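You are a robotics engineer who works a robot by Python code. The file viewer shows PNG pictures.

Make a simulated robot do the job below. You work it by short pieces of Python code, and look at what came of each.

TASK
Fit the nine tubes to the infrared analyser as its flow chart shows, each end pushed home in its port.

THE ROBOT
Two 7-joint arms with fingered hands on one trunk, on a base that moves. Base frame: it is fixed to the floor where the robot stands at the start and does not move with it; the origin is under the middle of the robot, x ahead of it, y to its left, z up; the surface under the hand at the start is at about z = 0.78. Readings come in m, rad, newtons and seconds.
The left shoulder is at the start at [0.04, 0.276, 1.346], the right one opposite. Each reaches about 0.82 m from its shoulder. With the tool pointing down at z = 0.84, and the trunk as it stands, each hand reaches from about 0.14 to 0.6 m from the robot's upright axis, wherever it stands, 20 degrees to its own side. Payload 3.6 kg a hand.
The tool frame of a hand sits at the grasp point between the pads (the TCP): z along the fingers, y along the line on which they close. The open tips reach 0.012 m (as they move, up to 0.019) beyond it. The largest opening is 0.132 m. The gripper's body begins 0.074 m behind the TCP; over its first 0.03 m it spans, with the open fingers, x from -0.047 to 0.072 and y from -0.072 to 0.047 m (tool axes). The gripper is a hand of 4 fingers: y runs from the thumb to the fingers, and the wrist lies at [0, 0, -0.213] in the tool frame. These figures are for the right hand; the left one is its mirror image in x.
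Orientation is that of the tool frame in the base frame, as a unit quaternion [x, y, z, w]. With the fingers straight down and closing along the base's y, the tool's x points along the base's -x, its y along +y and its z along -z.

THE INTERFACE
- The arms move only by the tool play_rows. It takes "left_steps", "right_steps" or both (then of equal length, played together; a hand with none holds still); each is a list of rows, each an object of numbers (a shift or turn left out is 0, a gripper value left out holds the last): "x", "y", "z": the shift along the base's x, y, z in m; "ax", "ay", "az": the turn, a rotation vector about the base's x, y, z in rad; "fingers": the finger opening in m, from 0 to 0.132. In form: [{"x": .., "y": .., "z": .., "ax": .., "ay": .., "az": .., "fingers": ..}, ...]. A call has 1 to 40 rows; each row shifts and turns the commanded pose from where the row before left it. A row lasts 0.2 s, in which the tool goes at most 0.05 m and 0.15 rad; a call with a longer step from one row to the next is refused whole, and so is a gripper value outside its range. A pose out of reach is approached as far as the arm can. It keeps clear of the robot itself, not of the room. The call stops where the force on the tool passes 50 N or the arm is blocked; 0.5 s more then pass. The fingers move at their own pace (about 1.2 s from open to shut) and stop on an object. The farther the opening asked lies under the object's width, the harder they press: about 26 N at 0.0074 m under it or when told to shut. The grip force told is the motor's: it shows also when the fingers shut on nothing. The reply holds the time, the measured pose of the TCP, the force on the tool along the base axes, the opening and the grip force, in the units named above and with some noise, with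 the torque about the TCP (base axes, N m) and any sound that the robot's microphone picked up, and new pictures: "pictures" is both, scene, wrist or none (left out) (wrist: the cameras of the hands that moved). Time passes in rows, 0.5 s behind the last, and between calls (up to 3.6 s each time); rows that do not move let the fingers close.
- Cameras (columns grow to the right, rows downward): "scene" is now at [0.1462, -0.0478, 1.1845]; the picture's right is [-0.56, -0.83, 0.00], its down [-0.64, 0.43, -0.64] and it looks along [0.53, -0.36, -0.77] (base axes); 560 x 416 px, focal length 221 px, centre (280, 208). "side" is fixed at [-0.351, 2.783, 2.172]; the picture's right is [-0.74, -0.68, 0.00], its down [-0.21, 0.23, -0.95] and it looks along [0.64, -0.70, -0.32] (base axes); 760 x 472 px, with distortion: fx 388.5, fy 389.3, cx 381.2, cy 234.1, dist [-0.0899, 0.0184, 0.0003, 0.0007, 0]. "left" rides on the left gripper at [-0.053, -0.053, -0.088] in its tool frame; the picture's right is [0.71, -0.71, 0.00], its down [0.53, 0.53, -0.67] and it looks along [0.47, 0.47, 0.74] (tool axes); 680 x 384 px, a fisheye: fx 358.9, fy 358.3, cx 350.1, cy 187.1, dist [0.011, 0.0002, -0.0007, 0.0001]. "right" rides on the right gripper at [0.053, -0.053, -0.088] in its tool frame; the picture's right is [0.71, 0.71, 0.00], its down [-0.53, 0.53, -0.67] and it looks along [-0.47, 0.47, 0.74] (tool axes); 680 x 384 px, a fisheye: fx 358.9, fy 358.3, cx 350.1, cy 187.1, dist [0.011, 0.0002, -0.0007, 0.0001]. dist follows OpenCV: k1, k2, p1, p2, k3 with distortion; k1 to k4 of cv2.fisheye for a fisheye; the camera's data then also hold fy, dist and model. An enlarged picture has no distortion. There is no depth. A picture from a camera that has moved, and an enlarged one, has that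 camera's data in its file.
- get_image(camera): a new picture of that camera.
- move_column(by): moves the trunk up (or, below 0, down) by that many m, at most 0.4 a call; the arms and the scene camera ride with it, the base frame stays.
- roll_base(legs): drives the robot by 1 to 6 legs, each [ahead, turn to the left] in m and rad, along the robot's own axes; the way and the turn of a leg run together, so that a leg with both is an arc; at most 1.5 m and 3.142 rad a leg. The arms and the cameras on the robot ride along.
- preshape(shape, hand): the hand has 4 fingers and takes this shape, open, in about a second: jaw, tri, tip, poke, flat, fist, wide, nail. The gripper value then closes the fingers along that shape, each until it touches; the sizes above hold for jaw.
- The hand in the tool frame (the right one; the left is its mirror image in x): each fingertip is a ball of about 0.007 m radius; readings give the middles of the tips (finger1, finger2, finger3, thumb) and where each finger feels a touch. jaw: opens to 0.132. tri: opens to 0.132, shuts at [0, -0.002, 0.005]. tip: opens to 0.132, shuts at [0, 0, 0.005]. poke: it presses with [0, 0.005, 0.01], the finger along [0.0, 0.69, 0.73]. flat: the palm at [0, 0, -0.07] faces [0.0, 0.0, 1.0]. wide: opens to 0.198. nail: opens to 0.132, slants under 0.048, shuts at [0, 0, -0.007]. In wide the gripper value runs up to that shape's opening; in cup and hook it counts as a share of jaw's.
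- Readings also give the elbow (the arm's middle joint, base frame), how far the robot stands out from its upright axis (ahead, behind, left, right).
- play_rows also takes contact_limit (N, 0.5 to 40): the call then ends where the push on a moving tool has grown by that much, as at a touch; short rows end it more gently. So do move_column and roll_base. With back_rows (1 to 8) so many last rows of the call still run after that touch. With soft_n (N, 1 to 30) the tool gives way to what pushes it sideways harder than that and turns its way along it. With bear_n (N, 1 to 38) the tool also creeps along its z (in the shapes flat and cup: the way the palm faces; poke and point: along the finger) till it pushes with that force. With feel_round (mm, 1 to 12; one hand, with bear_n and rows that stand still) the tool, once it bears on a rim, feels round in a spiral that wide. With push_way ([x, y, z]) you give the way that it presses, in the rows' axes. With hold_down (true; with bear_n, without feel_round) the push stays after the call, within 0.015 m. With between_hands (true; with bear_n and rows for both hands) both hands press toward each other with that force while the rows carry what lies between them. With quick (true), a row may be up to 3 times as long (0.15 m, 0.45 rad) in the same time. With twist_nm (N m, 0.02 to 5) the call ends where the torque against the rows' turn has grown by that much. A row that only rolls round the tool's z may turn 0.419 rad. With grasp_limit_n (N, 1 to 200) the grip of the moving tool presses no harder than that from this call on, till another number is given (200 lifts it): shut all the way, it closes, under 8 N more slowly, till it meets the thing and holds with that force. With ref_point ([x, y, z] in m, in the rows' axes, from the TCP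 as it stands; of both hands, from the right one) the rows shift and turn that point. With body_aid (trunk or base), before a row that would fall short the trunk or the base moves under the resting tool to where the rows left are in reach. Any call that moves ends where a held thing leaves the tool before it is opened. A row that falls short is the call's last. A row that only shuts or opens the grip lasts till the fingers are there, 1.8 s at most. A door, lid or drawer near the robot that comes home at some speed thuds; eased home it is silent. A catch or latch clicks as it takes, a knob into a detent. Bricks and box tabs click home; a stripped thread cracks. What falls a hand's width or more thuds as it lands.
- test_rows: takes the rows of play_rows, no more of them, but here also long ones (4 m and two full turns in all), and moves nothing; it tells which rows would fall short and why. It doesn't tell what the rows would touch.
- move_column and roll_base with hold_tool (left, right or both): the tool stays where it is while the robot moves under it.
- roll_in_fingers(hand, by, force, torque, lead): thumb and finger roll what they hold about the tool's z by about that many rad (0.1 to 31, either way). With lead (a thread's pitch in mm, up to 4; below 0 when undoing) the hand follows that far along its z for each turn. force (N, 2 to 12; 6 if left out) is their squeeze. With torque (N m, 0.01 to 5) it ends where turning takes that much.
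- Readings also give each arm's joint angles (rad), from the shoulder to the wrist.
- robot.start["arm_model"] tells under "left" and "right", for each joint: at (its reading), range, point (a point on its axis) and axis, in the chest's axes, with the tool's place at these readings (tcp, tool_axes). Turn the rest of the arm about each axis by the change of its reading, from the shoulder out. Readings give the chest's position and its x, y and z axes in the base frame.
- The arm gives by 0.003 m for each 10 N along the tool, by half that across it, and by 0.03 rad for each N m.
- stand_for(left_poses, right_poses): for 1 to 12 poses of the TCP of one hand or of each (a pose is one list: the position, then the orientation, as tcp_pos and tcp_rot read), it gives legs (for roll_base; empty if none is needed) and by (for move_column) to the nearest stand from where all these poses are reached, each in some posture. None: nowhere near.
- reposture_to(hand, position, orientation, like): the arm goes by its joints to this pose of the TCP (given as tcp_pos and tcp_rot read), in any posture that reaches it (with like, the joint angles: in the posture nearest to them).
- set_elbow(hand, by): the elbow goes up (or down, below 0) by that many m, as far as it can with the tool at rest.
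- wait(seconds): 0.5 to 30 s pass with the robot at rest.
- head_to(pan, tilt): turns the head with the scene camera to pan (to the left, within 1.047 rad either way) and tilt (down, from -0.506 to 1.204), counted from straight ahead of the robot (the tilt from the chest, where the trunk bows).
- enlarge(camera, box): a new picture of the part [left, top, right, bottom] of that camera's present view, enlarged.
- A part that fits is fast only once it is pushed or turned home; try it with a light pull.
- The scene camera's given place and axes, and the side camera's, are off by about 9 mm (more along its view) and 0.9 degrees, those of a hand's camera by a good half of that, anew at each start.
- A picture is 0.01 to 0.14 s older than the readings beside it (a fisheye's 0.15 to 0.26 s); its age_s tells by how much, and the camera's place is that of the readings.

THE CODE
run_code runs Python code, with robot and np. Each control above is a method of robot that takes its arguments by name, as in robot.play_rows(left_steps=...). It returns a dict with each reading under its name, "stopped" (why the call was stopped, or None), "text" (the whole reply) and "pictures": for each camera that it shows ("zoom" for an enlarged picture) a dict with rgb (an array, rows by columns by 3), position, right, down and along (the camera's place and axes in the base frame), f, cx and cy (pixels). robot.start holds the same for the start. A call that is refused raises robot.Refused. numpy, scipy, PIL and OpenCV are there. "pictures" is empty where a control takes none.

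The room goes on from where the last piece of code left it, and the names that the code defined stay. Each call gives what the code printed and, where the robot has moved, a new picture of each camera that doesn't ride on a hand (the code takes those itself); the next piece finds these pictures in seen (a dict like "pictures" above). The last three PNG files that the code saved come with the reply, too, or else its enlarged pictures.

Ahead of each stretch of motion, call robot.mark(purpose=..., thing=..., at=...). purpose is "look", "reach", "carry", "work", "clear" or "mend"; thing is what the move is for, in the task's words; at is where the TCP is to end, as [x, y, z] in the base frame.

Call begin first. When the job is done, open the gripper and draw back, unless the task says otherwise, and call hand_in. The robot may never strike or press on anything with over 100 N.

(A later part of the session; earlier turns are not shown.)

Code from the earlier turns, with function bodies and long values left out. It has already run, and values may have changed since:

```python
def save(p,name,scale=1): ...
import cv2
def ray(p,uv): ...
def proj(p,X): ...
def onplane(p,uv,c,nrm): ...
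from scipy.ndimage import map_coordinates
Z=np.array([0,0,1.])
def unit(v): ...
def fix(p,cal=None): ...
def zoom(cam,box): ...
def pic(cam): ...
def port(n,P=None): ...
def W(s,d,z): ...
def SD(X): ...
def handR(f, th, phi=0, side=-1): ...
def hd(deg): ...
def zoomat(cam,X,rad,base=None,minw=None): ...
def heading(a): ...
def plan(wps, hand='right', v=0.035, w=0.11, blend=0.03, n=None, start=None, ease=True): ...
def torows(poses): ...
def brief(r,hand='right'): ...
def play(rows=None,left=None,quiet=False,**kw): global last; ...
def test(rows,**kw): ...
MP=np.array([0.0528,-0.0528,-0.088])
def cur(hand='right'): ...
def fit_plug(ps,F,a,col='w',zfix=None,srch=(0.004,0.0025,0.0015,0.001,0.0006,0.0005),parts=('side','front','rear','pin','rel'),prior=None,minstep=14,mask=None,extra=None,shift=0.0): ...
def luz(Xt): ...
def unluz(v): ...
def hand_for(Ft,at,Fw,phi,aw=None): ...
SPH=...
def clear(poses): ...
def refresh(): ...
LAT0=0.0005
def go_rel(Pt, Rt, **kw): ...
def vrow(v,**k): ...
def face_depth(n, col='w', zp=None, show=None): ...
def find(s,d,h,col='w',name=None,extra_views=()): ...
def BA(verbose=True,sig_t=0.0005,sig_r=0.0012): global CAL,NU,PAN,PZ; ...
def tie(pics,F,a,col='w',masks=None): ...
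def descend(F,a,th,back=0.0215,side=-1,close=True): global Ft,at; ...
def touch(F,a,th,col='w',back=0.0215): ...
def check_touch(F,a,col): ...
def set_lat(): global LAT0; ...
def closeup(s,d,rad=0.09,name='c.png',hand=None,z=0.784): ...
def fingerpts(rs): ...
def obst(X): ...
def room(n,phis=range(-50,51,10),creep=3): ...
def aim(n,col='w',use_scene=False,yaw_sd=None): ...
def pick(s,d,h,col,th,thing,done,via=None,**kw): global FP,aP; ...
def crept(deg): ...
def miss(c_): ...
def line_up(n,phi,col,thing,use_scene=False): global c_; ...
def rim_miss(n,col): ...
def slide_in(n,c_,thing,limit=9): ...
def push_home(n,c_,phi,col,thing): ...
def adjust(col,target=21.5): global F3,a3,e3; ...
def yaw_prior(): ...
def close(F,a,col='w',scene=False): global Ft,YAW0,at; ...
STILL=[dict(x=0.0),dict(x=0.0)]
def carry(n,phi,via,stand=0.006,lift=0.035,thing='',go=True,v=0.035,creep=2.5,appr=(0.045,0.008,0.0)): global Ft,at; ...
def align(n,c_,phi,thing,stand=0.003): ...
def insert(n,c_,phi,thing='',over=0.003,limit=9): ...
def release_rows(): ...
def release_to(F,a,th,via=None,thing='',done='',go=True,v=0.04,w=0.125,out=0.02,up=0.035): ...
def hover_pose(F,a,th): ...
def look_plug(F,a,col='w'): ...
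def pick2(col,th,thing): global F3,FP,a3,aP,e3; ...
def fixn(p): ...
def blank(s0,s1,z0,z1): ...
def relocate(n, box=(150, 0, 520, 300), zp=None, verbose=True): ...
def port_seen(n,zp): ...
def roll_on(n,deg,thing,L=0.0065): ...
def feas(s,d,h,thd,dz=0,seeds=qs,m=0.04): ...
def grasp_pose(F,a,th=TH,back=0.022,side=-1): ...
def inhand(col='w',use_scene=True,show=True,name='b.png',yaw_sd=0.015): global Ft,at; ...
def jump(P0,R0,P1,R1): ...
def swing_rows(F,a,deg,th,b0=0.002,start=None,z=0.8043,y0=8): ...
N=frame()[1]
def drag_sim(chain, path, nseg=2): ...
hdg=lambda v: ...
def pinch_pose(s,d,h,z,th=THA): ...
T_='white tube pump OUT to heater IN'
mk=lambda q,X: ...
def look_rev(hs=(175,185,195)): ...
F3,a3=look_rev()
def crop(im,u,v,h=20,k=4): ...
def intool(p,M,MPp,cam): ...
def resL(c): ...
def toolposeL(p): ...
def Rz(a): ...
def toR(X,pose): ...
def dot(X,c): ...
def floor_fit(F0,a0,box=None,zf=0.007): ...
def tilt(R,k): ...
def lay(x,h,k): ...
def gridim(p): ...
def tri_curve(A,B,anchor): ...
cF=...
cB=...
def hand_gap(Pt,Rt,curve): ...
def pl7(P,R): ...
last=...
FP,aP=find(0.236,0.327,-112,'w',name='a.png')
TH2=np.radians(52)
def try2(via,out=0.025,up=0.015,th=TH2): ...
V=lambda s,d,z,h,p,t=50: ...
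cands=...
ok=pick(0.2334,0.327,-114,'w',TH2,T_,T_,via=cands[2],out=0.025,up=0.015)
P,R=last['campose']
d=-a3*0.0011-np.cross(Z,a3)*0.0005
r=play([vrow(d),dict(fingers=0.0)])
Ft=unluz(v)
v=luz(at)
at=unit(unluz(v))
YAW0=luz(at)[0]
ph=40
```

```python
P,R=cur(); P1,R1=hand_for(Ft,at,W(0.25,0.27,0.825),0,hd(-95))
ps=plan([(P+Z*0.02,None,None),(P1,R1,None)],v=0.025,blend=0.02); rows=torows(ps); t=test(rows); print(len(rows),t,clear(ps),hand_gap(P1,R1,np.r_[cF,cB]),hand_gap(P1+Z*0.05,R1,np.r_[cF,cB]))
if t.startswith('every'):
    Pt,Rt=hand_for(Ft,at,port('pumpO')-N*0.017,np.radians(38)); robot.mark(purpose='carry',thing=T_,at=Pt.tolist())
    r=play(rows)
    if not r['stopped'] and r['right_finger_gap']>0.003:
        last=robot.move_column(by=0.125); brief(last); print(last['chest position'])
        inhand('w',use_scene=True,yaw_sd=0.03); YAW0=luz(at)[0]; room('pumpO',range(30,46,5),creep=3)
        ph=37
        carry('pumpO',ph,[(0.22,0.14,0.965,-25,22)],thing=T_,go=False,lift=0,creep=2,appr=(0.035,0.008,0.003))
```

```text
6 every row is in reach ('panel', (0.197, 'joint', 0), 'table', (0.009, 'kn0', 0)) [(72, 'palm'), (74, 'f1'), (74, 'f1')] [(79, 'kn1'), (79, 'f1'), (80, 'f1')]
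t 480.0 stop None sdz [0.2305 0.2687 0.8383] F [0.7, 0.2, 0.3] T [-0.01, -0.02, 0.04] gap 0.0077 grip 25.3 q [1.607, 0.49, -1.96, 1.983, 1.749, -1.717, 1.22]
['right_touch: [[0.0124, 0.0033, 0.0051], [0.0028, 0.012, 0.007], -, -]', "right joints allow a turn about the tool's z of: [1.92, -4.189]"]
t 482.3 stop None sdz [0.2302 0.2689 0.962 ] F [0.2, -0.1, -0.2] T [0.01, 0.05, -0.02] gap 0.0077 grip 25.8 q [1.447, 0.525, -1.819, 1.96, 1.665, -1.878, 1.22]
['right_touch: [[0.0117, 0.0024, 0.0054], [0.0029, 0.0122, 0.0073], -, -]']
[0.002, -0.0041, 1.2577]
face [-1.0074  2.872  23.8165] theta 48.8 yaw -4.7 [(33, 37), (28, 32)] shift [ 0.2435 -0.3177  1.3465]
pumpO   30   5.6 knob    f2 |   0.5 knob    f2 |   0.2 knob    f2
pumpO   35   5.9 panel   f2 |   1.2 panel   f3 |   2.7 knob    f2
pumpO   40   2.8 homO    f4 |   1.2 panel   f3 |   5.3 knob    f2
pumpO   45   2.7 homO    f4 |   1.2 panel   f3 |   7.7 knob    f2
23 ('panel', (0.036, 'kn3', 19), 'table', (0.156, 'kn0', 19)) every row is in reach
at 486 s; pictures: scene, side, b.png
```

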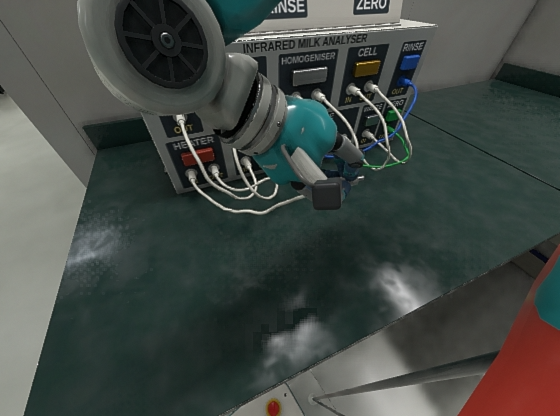

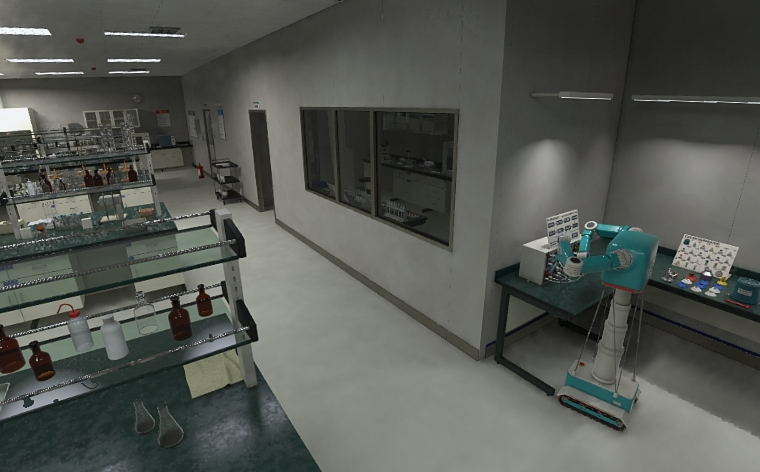

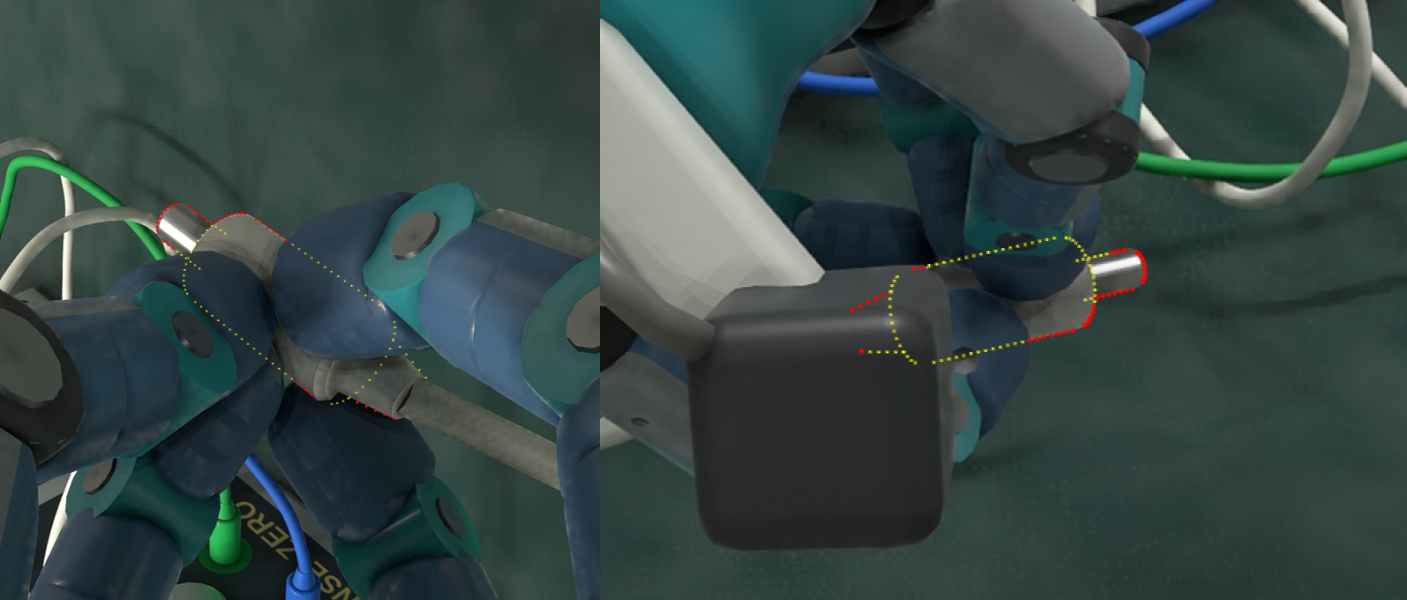

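```python
ph=33
if carry('pumpO',ph,[(0.215,0.14,0.97,-25,18)],thing=T_,lift=0,creep=2,appr=(0.035,0.008,0.0)):
    line_up('pumpO',ph,'w',T_); room('pumpO',[28,33,38],creep=0)
```

```text
23 ('panel', (0.036, 'kn3', 19), 'table', (0.159, 'kn0', 19)) every row is in reach
t 493.3 stop None sdz [0.2131 0.0357 0.9671] F [0.4, -0.3, 0.1] T [0.0, -0.01, -0.02] gap 0.0002 grip 26.1 q [1.471, 1.178, -2.161, 2.072, -0.311, -0.757, 0.548]
['right_mean force: [-0.41, -0.34, -0.07]', "right joints allow a turn about the tool's z of: [5.236, -3.84]"]
face [-0.9546  1.1864 28.2402] theta 29.6 yaw -5.0 [(9, 11)] shift [0. 0. 0.]
print match: n 45 rms 0.49 port off [ 0.9948 -0.6127 -0.107 ] depth sd 0.22
ring [ 1.0552 -0.6127 -0.1225] 12.16 0.81
pin tip from port (s,d,z) [-1.626   2.9903 -0.5124] yaw -9.6 pitch 13.8
poor fit
pumpO   28   0.1 panel   f3 |  -5.9 panel   f3 |  -0.3 knob    f2
pumpO   33   0.1 panel   f3 |  -5.9 panel   f3 |   0.8 panel   f3
pumpO   38   0.1 panel   f3 |  -5.9 panel   f3 |  -0.4 block   f3
at 494 s; pictures: scene, side, b.png
```

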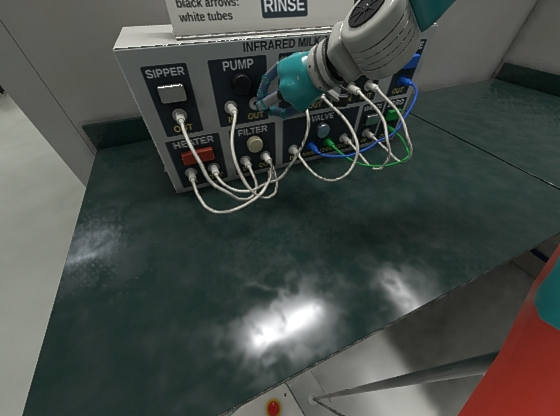

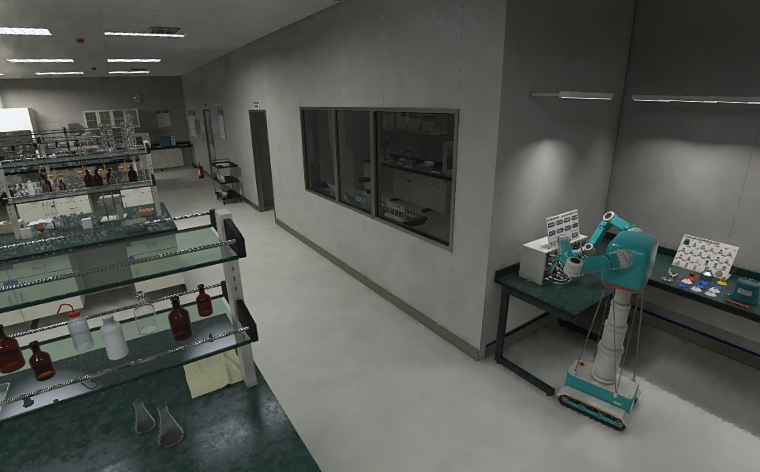

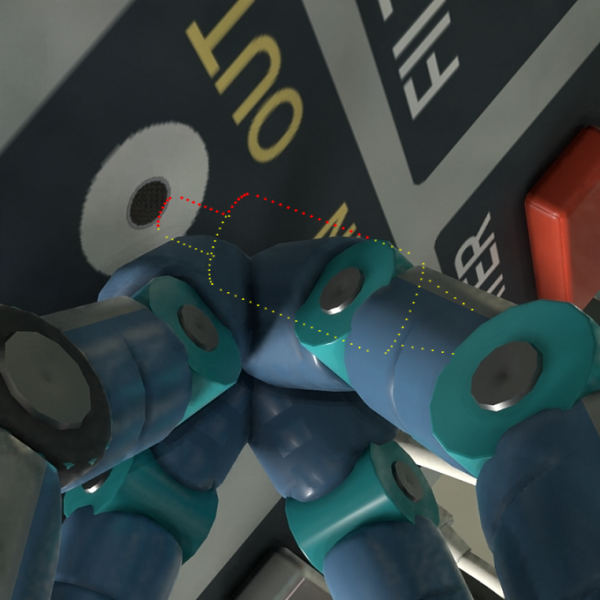

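```python
zA=zoomat('scene',W(0.16,0.08,0.85),0.13); save(gridim(zA),'a.png'); zB=zoom('side',[546,250,586,290]); save(gridim(zB),'b.png'); save(pic('right')['rgb'],'c.png'); print(last['text'].split('\n')[-3:])
```

```text
['chest position: [0.0019, -0.0049, 1.2561]', 'chest axes: [[1.0, -0.0048, -0.0065], [0.0048, 1.0, 0.0], [0.0065, 0.0, 1.0]]', 'head pan, tilt: [-0.62, 0.801]']
at 494 s; pictures: a.png, b.png, c.png
```

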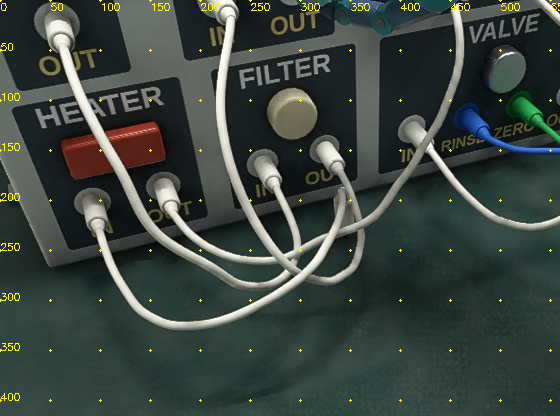

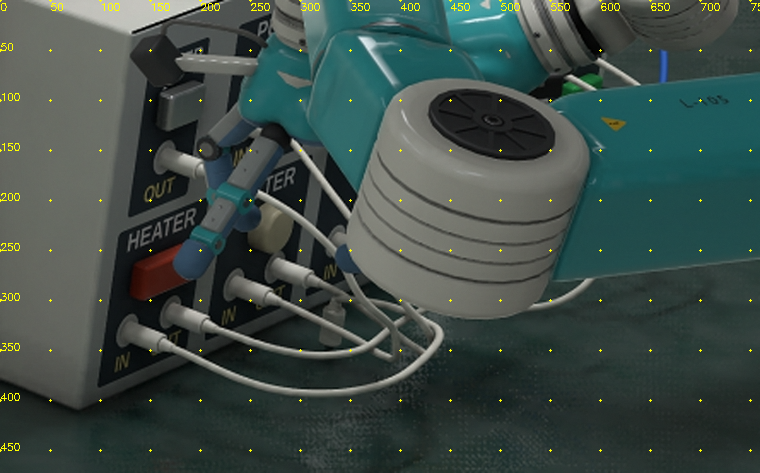

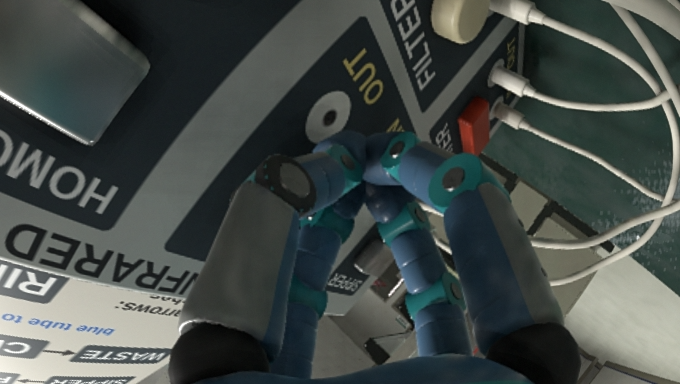

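```python
zA=zoomat('scene',W(0.215,0.09,0.825),0.06); save(gridim(zA),'a.png'); zB=zoom('side',[556,268,574,286]); save(gridim(zB),'b.png')
zC=zoomat('scene',W(0.16,0.12,0.83),0.1); save(gridim(zC),'c.png')
```

```text
at 494 s; pictures: a.png, b.png, c.png
```

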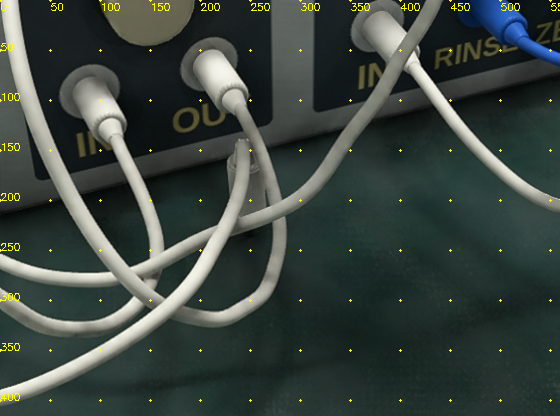

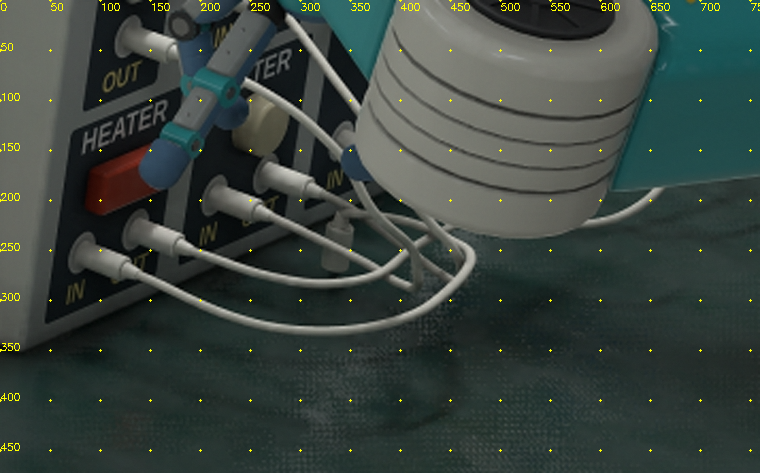

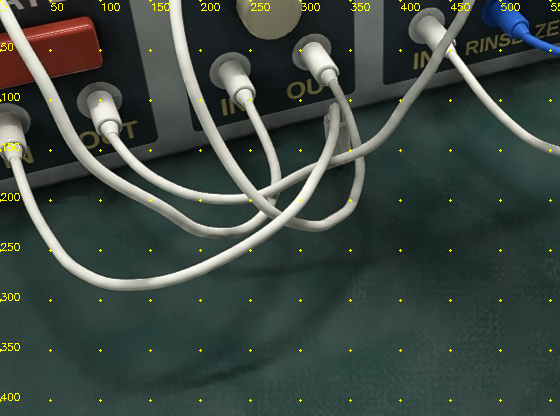

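```python
def tri2(pa,A,pb,B,anchor,n=26,w=0.1):
    qa,qb=fix(pa),fix(pb); ua,ub=np.array(A,float),np.array(B,float)
    ub=ub+(proj(qb,anchor[None])[0]-ub[0]); ua=ua+(proj(qa,anchor[None])[0]-ua[0])
    from scipy.interpolate import splprep,splev
    def dn(u,m): tck,_=splprep(u.T,s=0,k=min(3,len(u)-1)); return np.array(splev(np.linspace(0,1,m),tck)).T
    ra=ray(qa,dn(ua,n)); rb=ray(qb,dn(ub,300)); ra/=np.linalg.norm(ra,axis=1)[:,None]; rb/=np.linalg.norm(rb,axis=1)[:,None]
    b=qb['position']-qa['position']; c=ra@rb.T; t=((ra@b)[:,None]-c*(rb@b)[None])/(1-c*c); X=qa['position']+ra[:,None]*t[...,None]
    E=np.linalg.norm(np.cross(X-qb['position'],rb[None]),axis=-1); cost=E[0]+10*np.linalg.norm(X[0]-anchor,axis=-1); back=[]
    for i in range(1,n):
        D=np.linalg.norm(X[i][:,None]-X[i-1][None],axis=-1); M=cost[None]+w*D*D/0.015+1e3*(np.arange(300)[:,None]<np.arange(300)[None]); back.append(M.argmin(1)); cost=M.min(1)+E[i]
    j=int(cost.argmin()); js=[j]
    for bk in back[::-1]: j=bk[j]; js.append(j)
    js=js[::-1]; return X[np.arange(n),js],E[np.arange(n),js]
cA,eA=tri2(zC,[(15,160),(33,222),(65,269),(120,286),(200,272),(268,238),(308,197),(331,142),(335,106)],zB,[(130,273),(200,305),(270,325),(330,330),(400,315),(450,285),(470,256),(455,235),(400,218),(345,212)],port('heatI')-N*0.035)
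sl=np.r_[0,np.cumsum(np.linalg.norm(np.diff(cA,axis=0),axis=1))]
print(np.c_[np.array([SD(x) for x in cA]),sl,eA].round(3))
cH,eH=tri2(zC,[(112,135),(140,172),(190,196),(240,198),(290,180),(325,163),(360,153),(410,102),(465,20)],zB,[(185,247),(240,270),(320,284),(370,277),(400,256),(430,233),(450,225),(480,190),(490,130)],port('heatO')-N*0.035,n=18)
print(np.c_[np.array([SD(x) for x in cH]),eH].round(3))
```

```text
[[0.045 0.035 0.832 0.    0.   ]
 [0.045 0.048 0.83  0.013 0.   ]
 [0.045 0.063 0.829 0.028 0.   ]
 [0.046 0.077 0.828 0.043 0.   ]
 [0.047 0.093 0.828 0.058 0.   ]
 [0.05  0.107 0.829 0.073 0.   ]
 [0.054 0.12  0.83  0.086 0.   ]
 [0.06  0.131 0.832 0.098 0.   ]
 [0.067 0.139 0.833 0.109 0.   ]
 [0.075 0.147 0.835 0.12  0.   ]
 [0.083 0.153 0.838 0.131 0.   ]
 [0.091 0.157 0.84  0.14  0.   ]
 [0.099 0.16  0.843 0.149 0.   ]
 [0.107 0.161 0.844 0.158 0.   ]
 [0.115 0.162 0.845 0.166 0.   ]
 [0.123 0.163 0.848 0.175 0.   ]
 [0.131 0.164 0.852 0.184 0.   ]
 [0.139 0.165 0.855 0.192 0.   ]
 [0.147 0.163 0.859 0.201 0.   ]
 [0.155 0.159 0.86  0.21  0.   ]
 [0.163 0.152 0.86  0.221 0.   ]
 [0.171 0.142 0.86  0.234 0.   ]
 [0.18  0.129 0.858 0.25  0.   ]
 [0.19  0.11  0.852 0.272 0.   ]
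 [0.203 0.081 0.839 0.307 0.   ]
 [0.213 0.057 0.832 0.333 0.002]]
[[0.095 0.035 0.832 0.   ]
 [0.098 0.053 0.829 0.   ]
 [0.104 0.068 0.826 0.   ]
 [0.113 0.081 0.825 0.   ]
 [0.123 0.09  0.823 0.   ]
 [0.136 0.095 0.821 0.   ]
 [0.146 0.109 0.831 0.004]
 [0.156 0.122 0.844 0.   ]
 [0.168 0.122 0.847 0.   ]
 [0.179 0.126 0.854 0.001]
 [0.189 0.133 0.86  0.   ]
 [0.203 0.129 0.859 0.   ]
 [0.214 0.128 0.865 0.   ]
 [0.223 0.125 0.873 0.   ]
 [0.232 0.121 0.882 0.   ]
 [0.242 0.115 0.89  0.   ]
 [0.254 0.105 0.893 0.007]
 [0.268 0.095 0.893 0.014]]
at 494 s; pictures: none, as the robot has not moved
```

```python
cBl,e1=tri2(zC,[(335,80),(352,115),(360,165),(352,205),(320,225),(285,215),(250,190),(210,130),(185,60),(178,0)],zB,[(312,190),(350,211),(400,242),(430,266),(458,281),(463,262),(432,220),(385,150),(335,85)],port('filtO')-N*0.035,n=24)
cFl,e2=tri2(zC,[(247,100),(265,135),(275,175),(268,210),(235,233),(200,228),(150,203),(95,170),(55,110),(15,30)],zB,[(260,213),(310,235),(365,265),(400,287),(418,284),(412,258),(375,215),(345,160),(300,110),(250,82)],port('filtI')-N*0.035,n=24)
print(np.c_[np.array([SD(x) for x in cBl]),e1,np.array([SD(x) for x in cFl]),e2].round(3))
def dens(c,step=0.004):
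    c=np.array(c); s_=np.r_[0,np.cumsum(np.linalg.norm(np.diff(c,axis=0),axis=1))]; t=np.arange(0,s_[-1],step); return np.stack([np.interp(t,s_,c[:,k]) for k in range(3)],1)
zD=zoomat('scene',W(0.25,0.08,0.88),0.13); q=fix(zD); im=zD['rgb'].copy()
cHu=np.r_[cH[:16],[W(0.262,0.108,0.91),W(0.28,0.09,0.933),W(0.292,0.06,0.95),W(0.295,0.035,0.9565)]]
cE=np.array([W(*p) for p in[(0.295,0.035,0.83),(0.295,0.10,0.825),(0.305,0.145,0.828),(0.33,0.165,0.85),(0.35,0.15,0.9),(0.35,0.09,0.945),(0.345,0.035,0.9565)]])
for c,col in[(cA,(255,0,0)),(cHu,(0,255,0)),(cBl,(0,128,255)),(cFl,(255,255,0)),(cE,(255,0,255))]:
    for u in proj(q,dens(c)): cv2.circle(im,(int(u[0]),int(u[1])),1,col,-1)
save(im,'a.png')
pr_=pic('right'); q=fix(pr_); im=cv2.resize(pr_['rgb'],None,fx=2,fy=2)
for c,col in[(cA,(255,0,0)),(cHu,(0,255,0)),(cBl,(0,128,255)),(cFl,(255,255,0))]:
    for u in proj(q,dens(c)): cv2.circle(im,(int(2*u[0]),int(2*u[1])),2,col,-1)
save(im,'b.png')
```

```text
[[0.22  0.035 0.832 0.    0.17  0.035 0.832 0.   ]
 [0.22  0.049 0.829 0.    0.171 0.05  0.83  0.   ]
 [0.219 0.064 0.827 0.    0.17  0.067 0.829 0.   ]
 [0.215 0.079 0.826 0.    0.168 0.084 0.829 0.   ]
 [0.211 0.094 0.825 0.    0.164 0.098 0.828 0.   ]
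 [0.206 0.107 0.823 0.    0.159 0.111 0.826 0.   ]
 [0.199 0.12  0.822 0.    0.15  0.125 0.829 0.   ]
 [0.188 0.132 0.825 0.    0.138 0.137 0.835 0.   ]
 [0.176 0.142 0.83  0.    0.126 0.151 0.85  0.   ]
 [0.162 0.154 0.845 0.    0.117 0.154 0.858 0.   ]
 [0.152 0.159 0.856 0.    0.109 0.155 0.866 0.   ]
 [0.145 0.159 0.865 0.    0.103 0.154 0.873 0.   ]
 [0.139 0.157 0.872 0.    0.097 0.153 0.88  0.   ]
 [0.135 0.153 0.878 0.    0.09  0.151 0.886 0.   ]
 [0.132 0.147 0.883 0.    0.085 0.149 0.891 0.   ]
 [0.129 0.142 0.888 0.    0.08  0.147 0.897 0.   ]
 [0.127 0.136 0.895 0.    0.076 0.144 0.903 0.   ]
 [0.126 0.132 0.901 0.    0.074 0.14  0.91  0.   ]
 [0.125 0.127 0.907 0.    0.072 0.137 0.917 0.   ]
 [0.125 0.122 0.914 0.    0.071 0.133 0.923 0.   ]
 [0.125 0.117 0.92  0.    0.07  0.128 0.929 0.   ]
 [0.126 0.111 0.925 0.    0.069 0.123 0.935 0.   ]
 [0.127 0.104 0.93  0.    0.068 0.117 0.94  0.   ]
 [0.13  0.095 0.934 0.    0.066 0.111 0.944 0.   ]]
at 494 s; pictures: a.png, b.png
```

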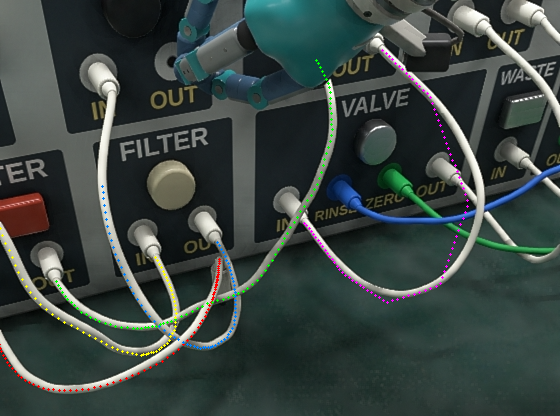

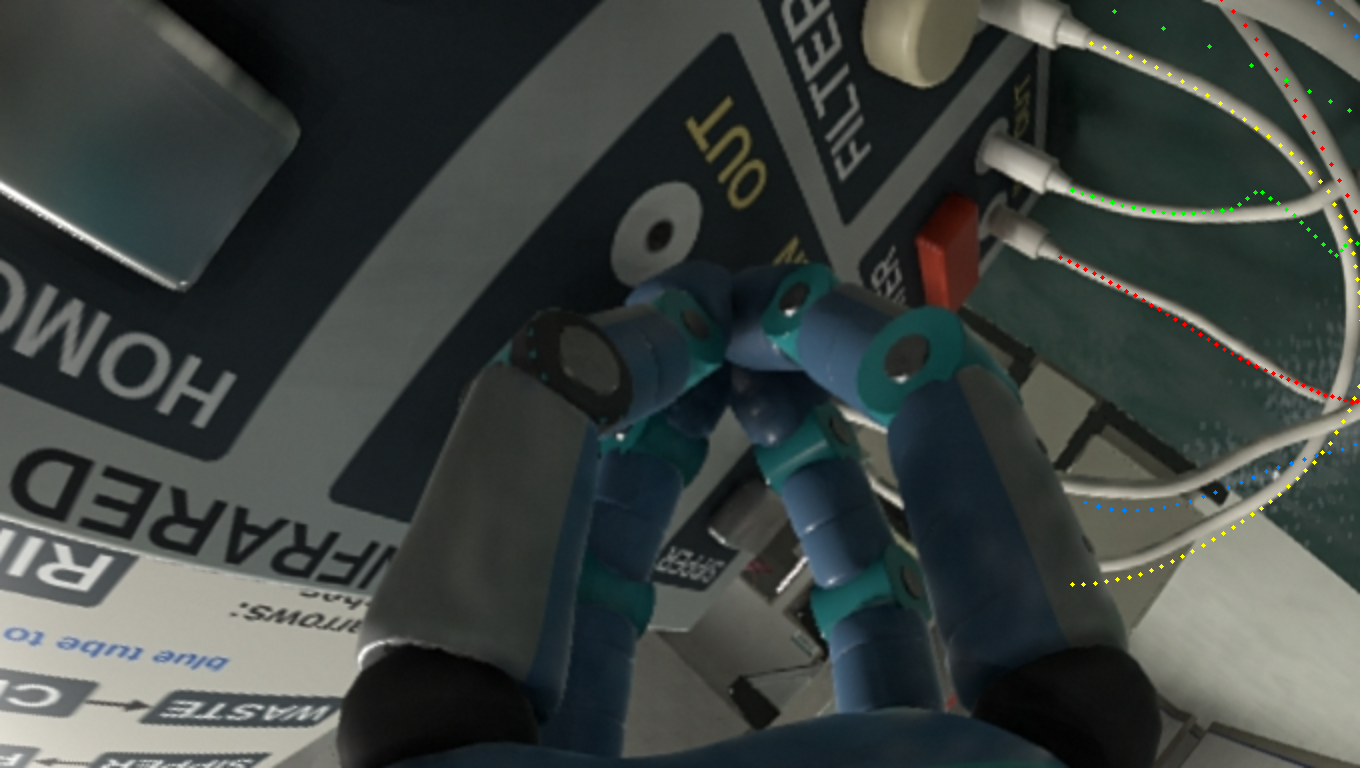

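```python
cHm=np.array([W(*p) for p in[(0.095,0.035,0.832),(0.104,0.068,0.826),(0.123,0.09,0.824),(0.157,0.113,0.833),(0.187,0.117,0.848),(0.215,0.121,0.861),(0.24,0.115,0.887),(0.262,0.108,0.91),(0.28,0.09,0.933),(0.292,0.06,0.95),(0.295,0.035,0.9565)]])
cBu=np.r_[cBl,[W(0.142,0.065,0.945),W(0.155,0.035,0.9565)]]; cFu=np.r_[cFl,[W(0.06,0.035,0.9565)]]
OTH={'H':dens(cHm),'B':dens(cBu),'F':dens(cFu),'E':dens(cE)}
dA=dens(cA,0.002)
def hand_pts(r_): return [(np.array(c_,float),rad,nm) for nm,c_,rad in SPH[:5]]+[(c_,rad,'f%d'%(i//18)) for i,(c_,rad) in enumerate(fingerpts([r_]*4)[:72])]
def gaps(P,R,r_=0.0185,oth=None):
    hp=hand_pts(r_); C=np.array([P+R@c_ for c_,_,_ in hp]); rad=np.array([x[1] for x in hp]); out={}
    for k,c in (oth or OTH).items():
        D=np.linalg.norm(C[:,None]-c[None],axis=-1).min(1)-rad-0.0028; i=D.argmin(); out[k]=(round(D[i]*1000),hp[i][2])
    o=[(obst(C[i])[0]-rad[i],obst(C[i])[1]) for i in range(0,len(C),3)]; out['panel']=(round(min(o)[0]*1000),min(o)[1])
    return out
def cage_pose(X,h,th,roll,phi=0,depth=0.002):
    R=handR(hd(h),np.radians(th),np.radians(phi))@Rz(np.radians(roll)); return X-R@np.array([0,0,0.005-depth]),R
res=[]
for dd in(0.075,0.085,0.095):
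    i=len(dA)//2+np.argmin([abs(SD(x)[1]-dd) for x in dA[len(dA)//2:]]); X=dA[i]
    for th in(-10,0,10,20,30):
        for phi in(-10,0,10):
            for roll in(90,-90):
                P_,R_=cage_pose(X,-22,th,roll,phi); g=gaps(P_,R_); res.append((min(v[0] for v in g.values()),dd,th,phi,roll,g,SD(P_+R_@MP).round(3)))
res.sort(key=lambda x:-x[0])
for x in res[:14]: print(x)
```

```text
(1, 0.095, 20, 10, 90, {'H': (1, 'f0'), 'B': (4, 'f3'), 'F': (10, 'f0'), 'E': (66, 'f2'), 'panel': (20, 'filtO')}, array([0.169, 0.193, 0.904]))
(1, 0.095, 20, 10, -90, {'H': (1, 'f2'), 'B': (4, 'f1'), 'F': (10, 'f2'), 'E': (66, 'f0'), 'panel': (20, 'filtO')}, array([0.229, 0.066, 0.954]))
(-1, 0.085, 20, 10, 90, {'H': (1, 'f3'), 'B': (-1, 'f3'), 'F': (8, 'f0'), 'E': (60, 'f2'), 'panel': (10, 'filtO')}, array([0.173, 0.182, 0.9  ]))
(-1, 0.085, 20, 10, -90, {'H': (1, 'f1'), 'B': (-1, 'f1'), 'F': (8, 'f2'), 'E': (60, 'f0'), 'panel': (10, 'filtO')}, array([0.234, 0.056, 0.95 ]))
(-1, 0.085, 30, 0, 90, {'H': (1, 'f0'), 'B': (-1, 'f3'), 'F': (4, 'f0'), 'E': (67, 'f2'), 'panel': (14, 'filtO')}, array([0.16 , 0.187, 0.882]))
(-1, 0.085, 30, 0, -90, {'H': (1, 'f2'), 'B': (-1, 'f1'), 'F': (4, 'f2'), 'E': (67, 'f0'), 'panel': (14, 'filtO')}, array([0.208, 0.067, 0.957]))
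(-1, 0.095, 10, 10, 90, {'H': (-1, 'f3'), 'B': (7, 'f3'), 'F': (12, 'f0'), 'E': (63, 'f2'), 'panel': (18, 'filtO')}, array([0.176, 0.183, 0.92 ]))
(-1, 0.095, 10, 10, -90, {'H': (-1, 'f1'), 'B': (7, 'f1'), 'F': (12, 'f2'), 'E': (63, 'f0'), 'panel': (18, 'filtO')}, array([0.235, 0.048, 0.946]))
(-1, 0.095, 20, 0, 90, {'H': (-1, 'f3'), 'B': (7, 'f3'), 'F': (8, 'f0'), 'E': (71, 'f2'), 'panel': (19, 'filtI')}, array([0.159, 0.189, 0.905]))
(-1, 0.095, 20, 0, -90, {'H': (-1, 'f1'), 'B': (7, 'f1'), 'F': (8, 'f2'), 'E': (71, 'f0'), 'panel': (19, 'filtI')}, array([0.211, 0.059, 0.956]))
(-1, 0.095, 30, 10, 90, {'H': (-1, 'f0'), 'B': (2, 'f3'), 'F': (8, 'f0'), 'E': (68, 'f2'), 'panel': (23, 'filtO')}, array([0.162, 0.2  , 0.886]))
(-1, 0.095, 30, 10, -90, {'H': (-1, 'f2'), 'B': (2, 'f1'), 'F': (8, 'f2'), 'E': (68, 'f0'), 'panel': (23, 'filtO')}, array([0.223, 0.085, 0.959]))
(-3, 0.095, 30, 0, 90, {'H': (-3, 'f0'), 'B': (4, 'f3'), 'F': (6, 'f0'), 'E': (73, 'f2'), 'panel': (21, 'filtI')}, array([0.156, 0.197, 0.886]))
(-3, 0.095, 30, 0, -90, {'H': (-3, 'f2'), 'B': (4, 'f1'), 'F': (6, 'f2'), 'E': (73, 'f0'), 'panel': (21, 'filtI')}, array([0.204, 0.077, 0.961]))
at 494 s; pictures: none, as the robot has not moved
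```

```python
i=len(dA)//2+np.argmin([abs(SD(x)[1]-0.091) for x in dA[len(dA)//2:]]); XA=dA[i]; print(SD(XA))
Pc,Rc=cage_pose(XA,-22,20,-90,7); print(gaps(Pc,Rc))
for k in(0.01,0.02,0.03,0.04,0.06): print(k,gaps(Pc+Z*k,Rc))
P,R=cur(); Pv,Rv=cage_pose(W(0.2,0.105,0.985),-5,32,-35,8)
wps=[(P-N*0.025+Z*0.008,None,0.012),(Pv,Rv,0.023),(Pc+Z*0.075,Rc,None),(Pc+Z*0.04,Rc,None)]
ps=plan(wps,v=0.03,w=0.13,blend=0.03); rows=torows(ps); print(len(rows),test(rows+[vrow(-Z*0.04)]),clear(ps))
print([min((v[0],k,v[1]) for k,v in gaps(p[0],p[1]).items()) for p in ps])
```

```text
[0.1983 0.0914 0.8434]
{'H': (1, 'f1'), 'B': (3, 'f1'), 'F': (8, 'f2'), 'E': (65, 'f0'), 'panel': (17, 'filtO')}
0.01 {'H': (-7, 'f1'), 'B': (13, 'f1'), 'F': (16, 'f2'), 'E': (71, 'f0'), 'panel': (24, 'filtO')}
0.02 {'H': (-5, 'f1'), 'B': (21, 'f2'), 'F': (25, 'f2'), 'E': (76, 'f0'), 'panel': (24, 'pumpI')}
0.03 {'H': (3, 'f1'), 'B': (20, 'f2'), 'F': (34, 'f2'), 'E': (82, 'f0'), 'panel': (22, 'pumpI')}
0.04 {'H': (9, 'f1'), 'B': (20, 'f2'), 'F': (43, 'f2'), 'E': (88, 'f0'), 'panel': (19, 'pumpI')}
0.06 {'H': (22, 'f1'), 'B': (21, 'f2'), 'F': (63, 'f2'), 'E': (99, 'f0'), 'panel': (16, 'pumpI')}
16 every row is in reach ('panel', (0.027, 'kn3', 0), 'table', (0.115, 'kn1', 16))
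[(6, 'panel', 'knob'), (17, 'panel', 'knob'), (23, 'panel', 'knob'), (31, 'panel', 'knob'), (38, 'panel', 'pumpI'), (43, 'panel', 'pumpI'), (41, 'panel', 'pumpI'), (40, 'panel', 'pumpI'), (37, 'panel', 'pumpI'), (35, 'panel', 'pumpI'), (34, 'panel', 'pumpI'), (32, 'panel', 'pumpI'), (30, 'B', 'f2'), (24, 'panel', 'pumpI'), (16, 'panel', 'pumpI'), (15, 'panel', 'pumpI'), (9, 'H', 'f1')]
at 494 s; pictures: scene, side
```

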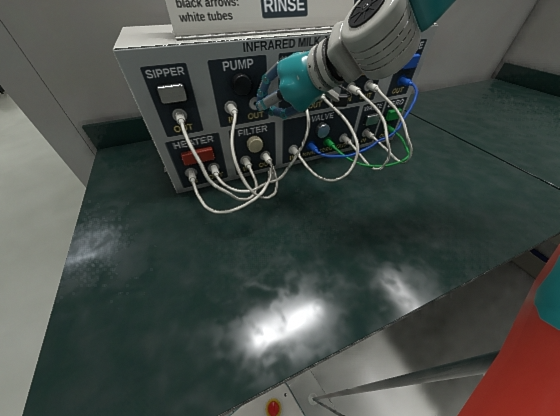

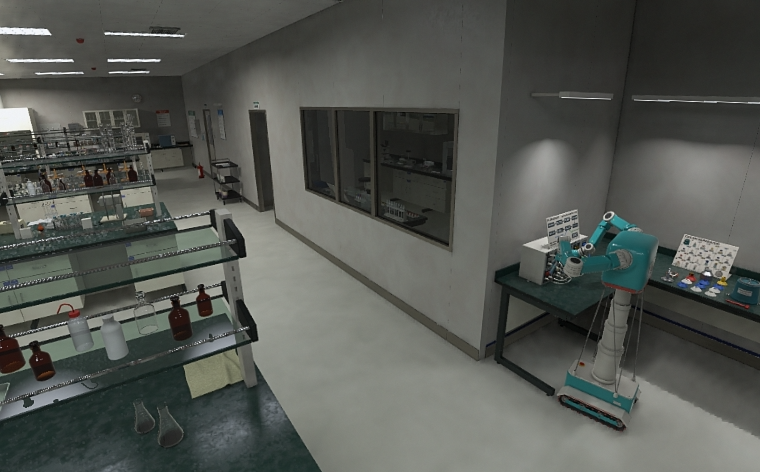

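```python
wps=[(P-N*0.025+Z*0.008,None,0.012),(Pv,Rv,0.023),(Pc+Z*0.08,Rc,None),(Pc+Z*0.045+N*0.003,Rc,None)]
rows=torows(plan(wps,v=0.03,w=0.13,blend=0.03))+STILL[:1]; t=test(rows); print(t)
if t.startswith('every'):
    robot.mark(purpose='mend',thing=T_+' (its plug slipped into the loops)',at=Pc.tolist())
    r=play(rows); print(r['right_fingertips'])
    def overlay(p,k=1):
        q=fix(p); im=cv2.resize(p['rgb'],None,fx=k,fy=k)
        for c,col in[(dens(cA),(255,0,0)),(OTH['H'],(0,255,0)),(OTH['B'],(0,128,255)),(OTH['F'],(255,255,0))]:
            ok_=(c-q['position'])@q['along']>0.01
            for u in proj(q,c[ok_]): cv2.circle(im,(int(k*u[0]),int(k*u[1])),2 if k>1 else 1,col,-1)
        return im
    pR1=pic('right'); save(overlay(pR1,2),'b.png'); zS1=zoomat('scene',W(0.2,0.1,0.85),0.06); save(gridim(zS1),'a.png')
```

```text
every row is in reach
t 497.3 stop None sdz [0.1992 0.0907 0.8919] F [0.1, 0.3, 0.2] T [0.01, -0.02, -0.03] gap 0.0226 grip 0.1 q [1.648, 0.803, -2.218, 1.915, 0.941, -0.792, -1.504]
["right joints allow a turn about the tool's z of: [6.283, -1.745]"]
[[0.0173, 0.0001, 0.0049], [-0.0002, 0.0181, 0.0058], [-0.0178, -0.0004, 0.0061], [0.0, -0.0175, 0.0052]]
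at 497 s; pictures: scene, side, b.png, a.png
```

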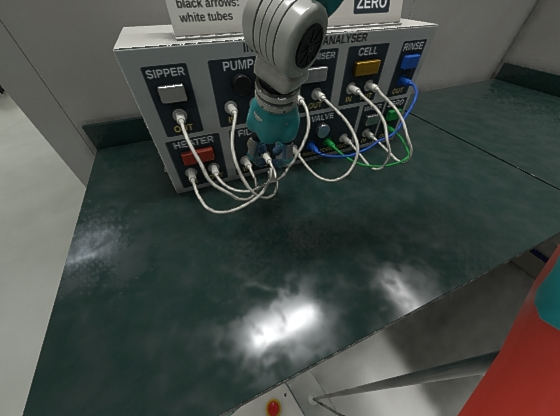

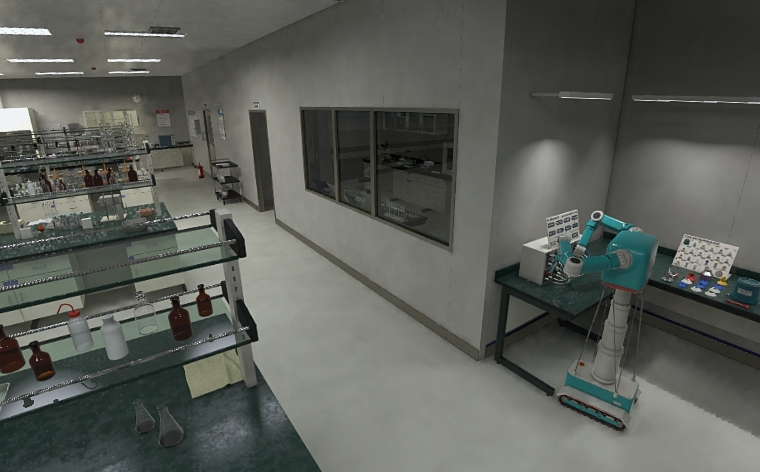

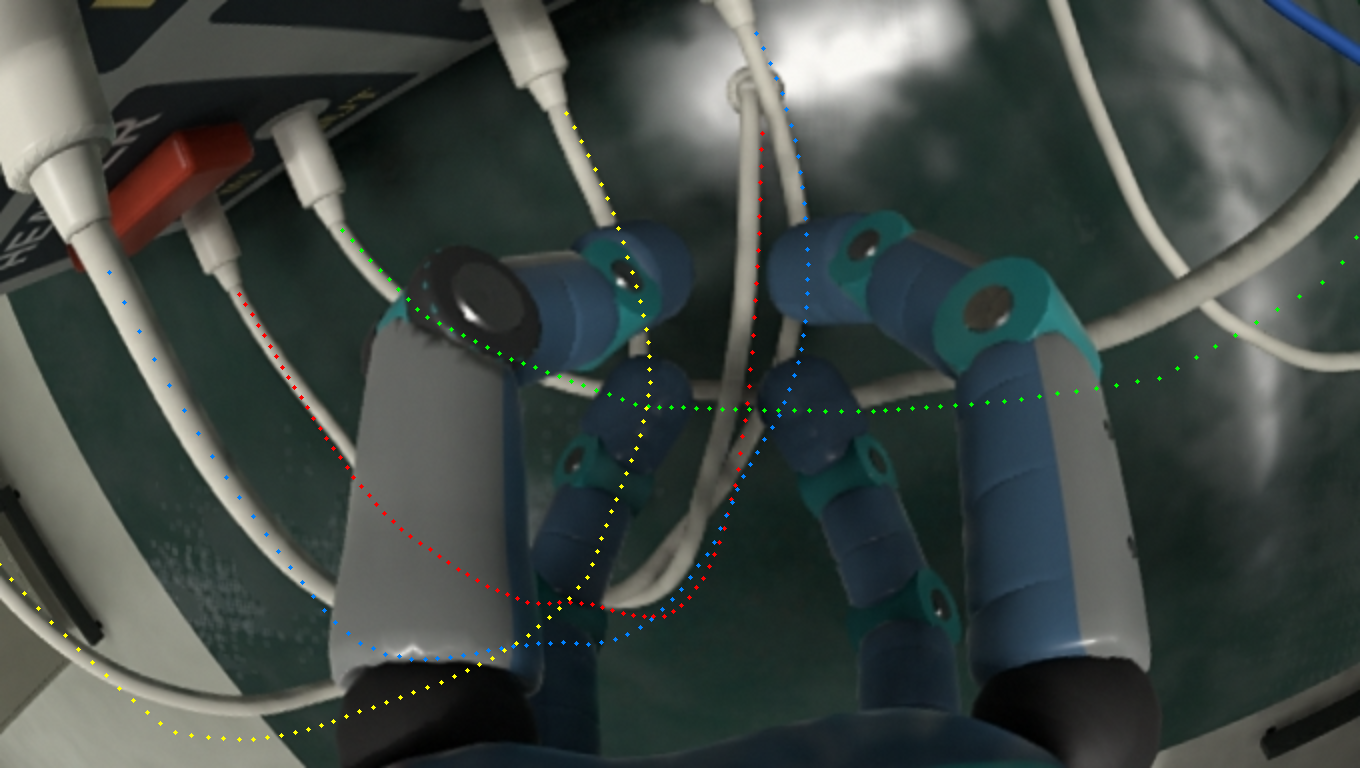

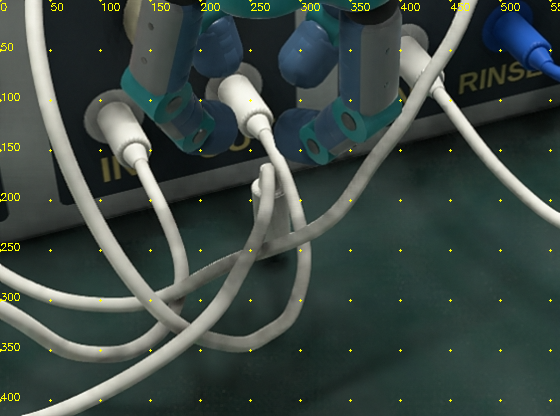

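```python
def tri_pt(pa,ua,pb,ub):
    qa,qb=fix(pa),fix(pb); ra=unit(ray(qa,np.array([ua],float))[0]); rb=unit(ray(qb,np.array([ub],float))[0]); t=np.linalg.lstsq(np.c_[ra,-rb],qb['position']-qa['position'],rcond=None)[0]
    A=qa['position']+ra*t[0];B=qb['position']+rb*t[1]; return (A+B)/2,np.linalg.norm(A-B)
for nm,ua,ub in[('cross AH',(727/2,390/2),(243,251)),('boot A',(747/2,88/2),(266,168)),('filtO boot',(741/2,24/2),(264,133)),('filtI boot',(552/2,104/2),(140,163))]:
    X,e=tri_pt(pR1,ua,zS1,ub); print(nm,SD(X).round(4),round(e*1000,1))
zR=zoom('right',[250,0,470,240]); q=fix(zR); save(gridim(zR),'b.png')
g=cv2.GaussianBlur(zR['rgb'].astype(np.float32).mean(2),(0,0),0.8)
def width(u,v,dirv):
    n_=np.array([dirv[1],-dirv[0]],float); n_/=np.linalg.norm(n_); t=np.linspace(-28,28,225); prof=map_coordinates(g,[v+n_[1]*t,u+n_[0]*t],order=1); d=np.gradient(prof)
    i0=d[:112].argmax(); i1=112+d[112:].argmin(); pts=np.array([[u+n_[0]*t[i],v+n_[1]*t[i]] for i in(i0,i1)]); r_=ray(q,pts); r_/=np.linalg.norm(r_,axis=1)[:,None]; return np.arccos(r_[0]@r_[1]),unit(r_.mean(0))
print(zR['rgb'].shape)
```

```text
cross AH [0.1829 0.1117 0.8444] 0.4
boot A [0.214  0.0469 0.8262] 3.0
filtO boot [0.2189 0.0323 0.8316] 3.3
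filtI boot [0.169  0.032  0.8317] 3.1
(680, 680, 3)
at 497 s; pictures: b.png
```

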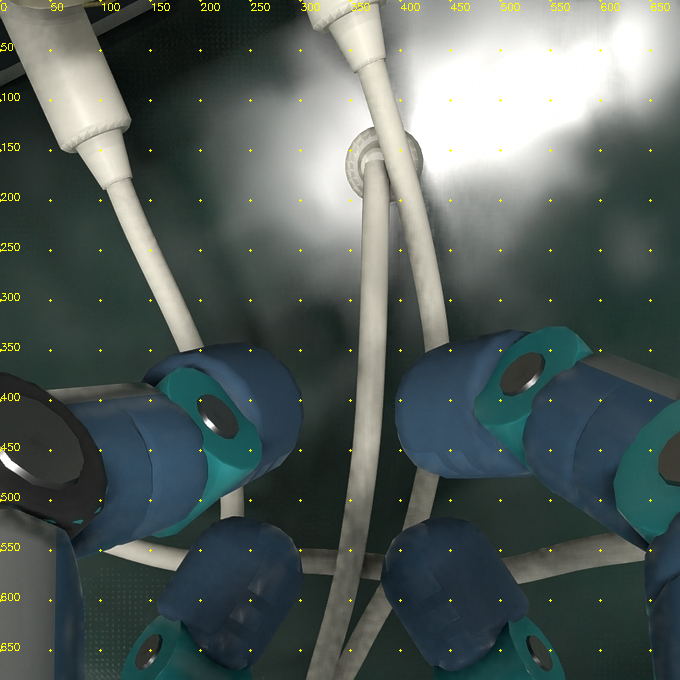

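```python
q=fix(zR); ptsA=[]
for uv,z in[((376,165),0.826),((374,250),0.831),((372,320),0.835),((368,400),0.839),((360,480),0.843),((349,560),0.847)]:
    ptsA.append(onplane(q,np.array([uv],float),W(0,0,z),Z)[0])
ptsA=np.array(ptsA); print(np.array([SD(x) for x in ptsA]).round(4))
ptsB=np.array([onplane(q,np.array([uv],float),W(0,0,z),Z)[0] for uv,z in[((372,68),0.8316),((402,170),0.830),((425,260),0.828),((437,340),0.826),((425,490),0.824),((395,570),0.823),((355,650),0.824)]]); print(np.array([SD(x) for x in ptsB]).round(4))
X0,_=tri_pt(pR1,(727/2,390/2),zS1,(243,251)); X0=X0-Z*0.0028
hu,e_=tri2(pR1,np.array([(727,390),(860,392),(950,378),(1100,332),(1200,290),(1290,215),(1357,135)])/2,zS1,[(243,251),(290,240),(320,226),(360,190),(400,130),(440,75),(462,0)],X0,n=10)
print(np.c_[np.array([SD(x) for x in hu]),e_].round(3))
OTH['H']=dens(np.r_[cHm[:3],[W(0.155,0.106,0.831)],hu,cHm[-2:]]); OTH['B']=dens(np.r_[ptsB,cBu[9:]]); dA2=dens(ptsA,0.001); res=[]
for dd in(0.076,0.082,0.088):
    i=np.argmin([abs(SD(x)[1]-dd) for x in dA2]); X=dA2[i]; hh=heading(dA2[i-8]-dA2[i+8])
    for th in(12,20,28):
        for phi in(-5,2,9):
            P_,R_=cage_pose(X,hh,th,-90,phi); g=gaps(P_,R_,0.0178); g2=gaps(P_+Z*0.012,R_,0.0178); res.append((min(v[0] for v in list(g.values())+list(g2.values())),dd,round(hh),th,phi,g,g2['H']))
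res.sort(key=lambda x:-x[0])
for x in res[:10]: print(x)
```

```text
[[0.213  0.0475 0.826 ]
 [0.2078 0.061  0.831 ]
 [0.2034 0.0722 0.835 ]
 [0.198  0.0851 0.839 ]
 [0.1918 0.098  0.843 ]
 [0.1848 0.1111 0.847 ]]
[[0.218  0.0331 0.8316]
 [0.2172 0.0501 0.83  ]
 [0.2158 0.0663 0.828 ]
 [0.2129 0.0813 0.826 ]
 [0.2002 0.11   0.824 ]
 [0.1879 0.1255 0.823 ]
 [0.1727 0.1407 0.824 ]]
[[0.183 0.112 0.842 0.   ]
 [0.202 0.117 0.846 0.   ]
 [0.22  0.118 0.857 0.   ]
 [0.236 0.113 0.872 0.   ]
 [0.25  0.109 0.883 0.   ]
 [0.261 0.104 0.894 0.   ]
 [0.269 0.097 0.909 0.002]
 [0.281 0.092 0.911 0.012]
 [0.291 0.086 0.914 0.022]
 [0.301 0.078 0.917 0.031]]
(-5, 0.076, -22, 12, -5, {'H': (-5, 'f1'), 'B': (-1, 'f1'), 'F': (3, 'f2'), 'E': (62, 'f0'), 'panel': (-5, 'panel')}, (1, 'f1'))
(-6, 0.082, -24, 28, -5, {'H': (-6, 'f1'), 'B': (-2, 'f1'), 'F': (0, 'f2'), 'E': (70, 'f0'), 'panel': (11, 'filtO')}, (-6, 'f1'))
(-6, 0.088, -25, 12, 9, {'H': (-6, 'f1'), 'B': (0, 'f1'), 'F': (6, 'f2'), 'E': (62, 'f0'), 'panel': (11, 'filtO')}, (-5, 'f1'))
(-6, 0.088, -25, 20, 2, {'H': (-6, 'f1'), 'B': (0, 'f1'), 'F': (4, 'f2'), 'E': (68, 'f0'), 'panel': (14, 'filtO')}, (-5, 'f1'))
(-6, 0.088, -25, 28, -5, {'H': (-5, 'f1'), 'B': (-2, 'palm'), 'F': (1, 'f2'), 'E': (73, 'f0'), 'panel': (14, 'filtI')}, (-6, 'f1'))
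(-7, 0.076, -22, 12, 2, {'H': (-7, 'f1'), 'B': (-3, 'f1'), 'F': (5, 'f2'), 'E': (59, 'f0'), 'panel': (0, 'panel')}, (-1, 'f1'))
(-7, 0.076, -22, 20, 9, {'H': (-5, 'f1'), 'B': (-6, 'f1'), 'F': (4, 'f2'), 'E': (58, 'f0'), 'panel': (1, 'filtO')}, (-7, 'f1'))
(-7, 0.076, -22, 28, -5, {'H': (-7, 'f1'), 'B': (-4, 'f1'), 'F': (-1, 'f2'), 'E': (67, 'f0'), 'panel': (6, 'filtO')}, (-5, 'f1'))
(-7, 0.076, -22, 28, 2, {'H': (-4, 'f1'), 'B': (-6, 'f1'), 'F': (1, 'f2'), 'E': (63, 'f0'), 'panel': (5, 'filtO')}, (-7, 'f1'))
(-7, 0.082, -24, 12, 9, {'H': (-7, 'f1'), 'B': (-2, 'f1'), 'F': (6, 'f2'), 'E': (59, 'f0'), 'panel': (5, 'filtO')}, (-6, 'f1'))
at 497 s; pictures: none, as the robot has not moved
```

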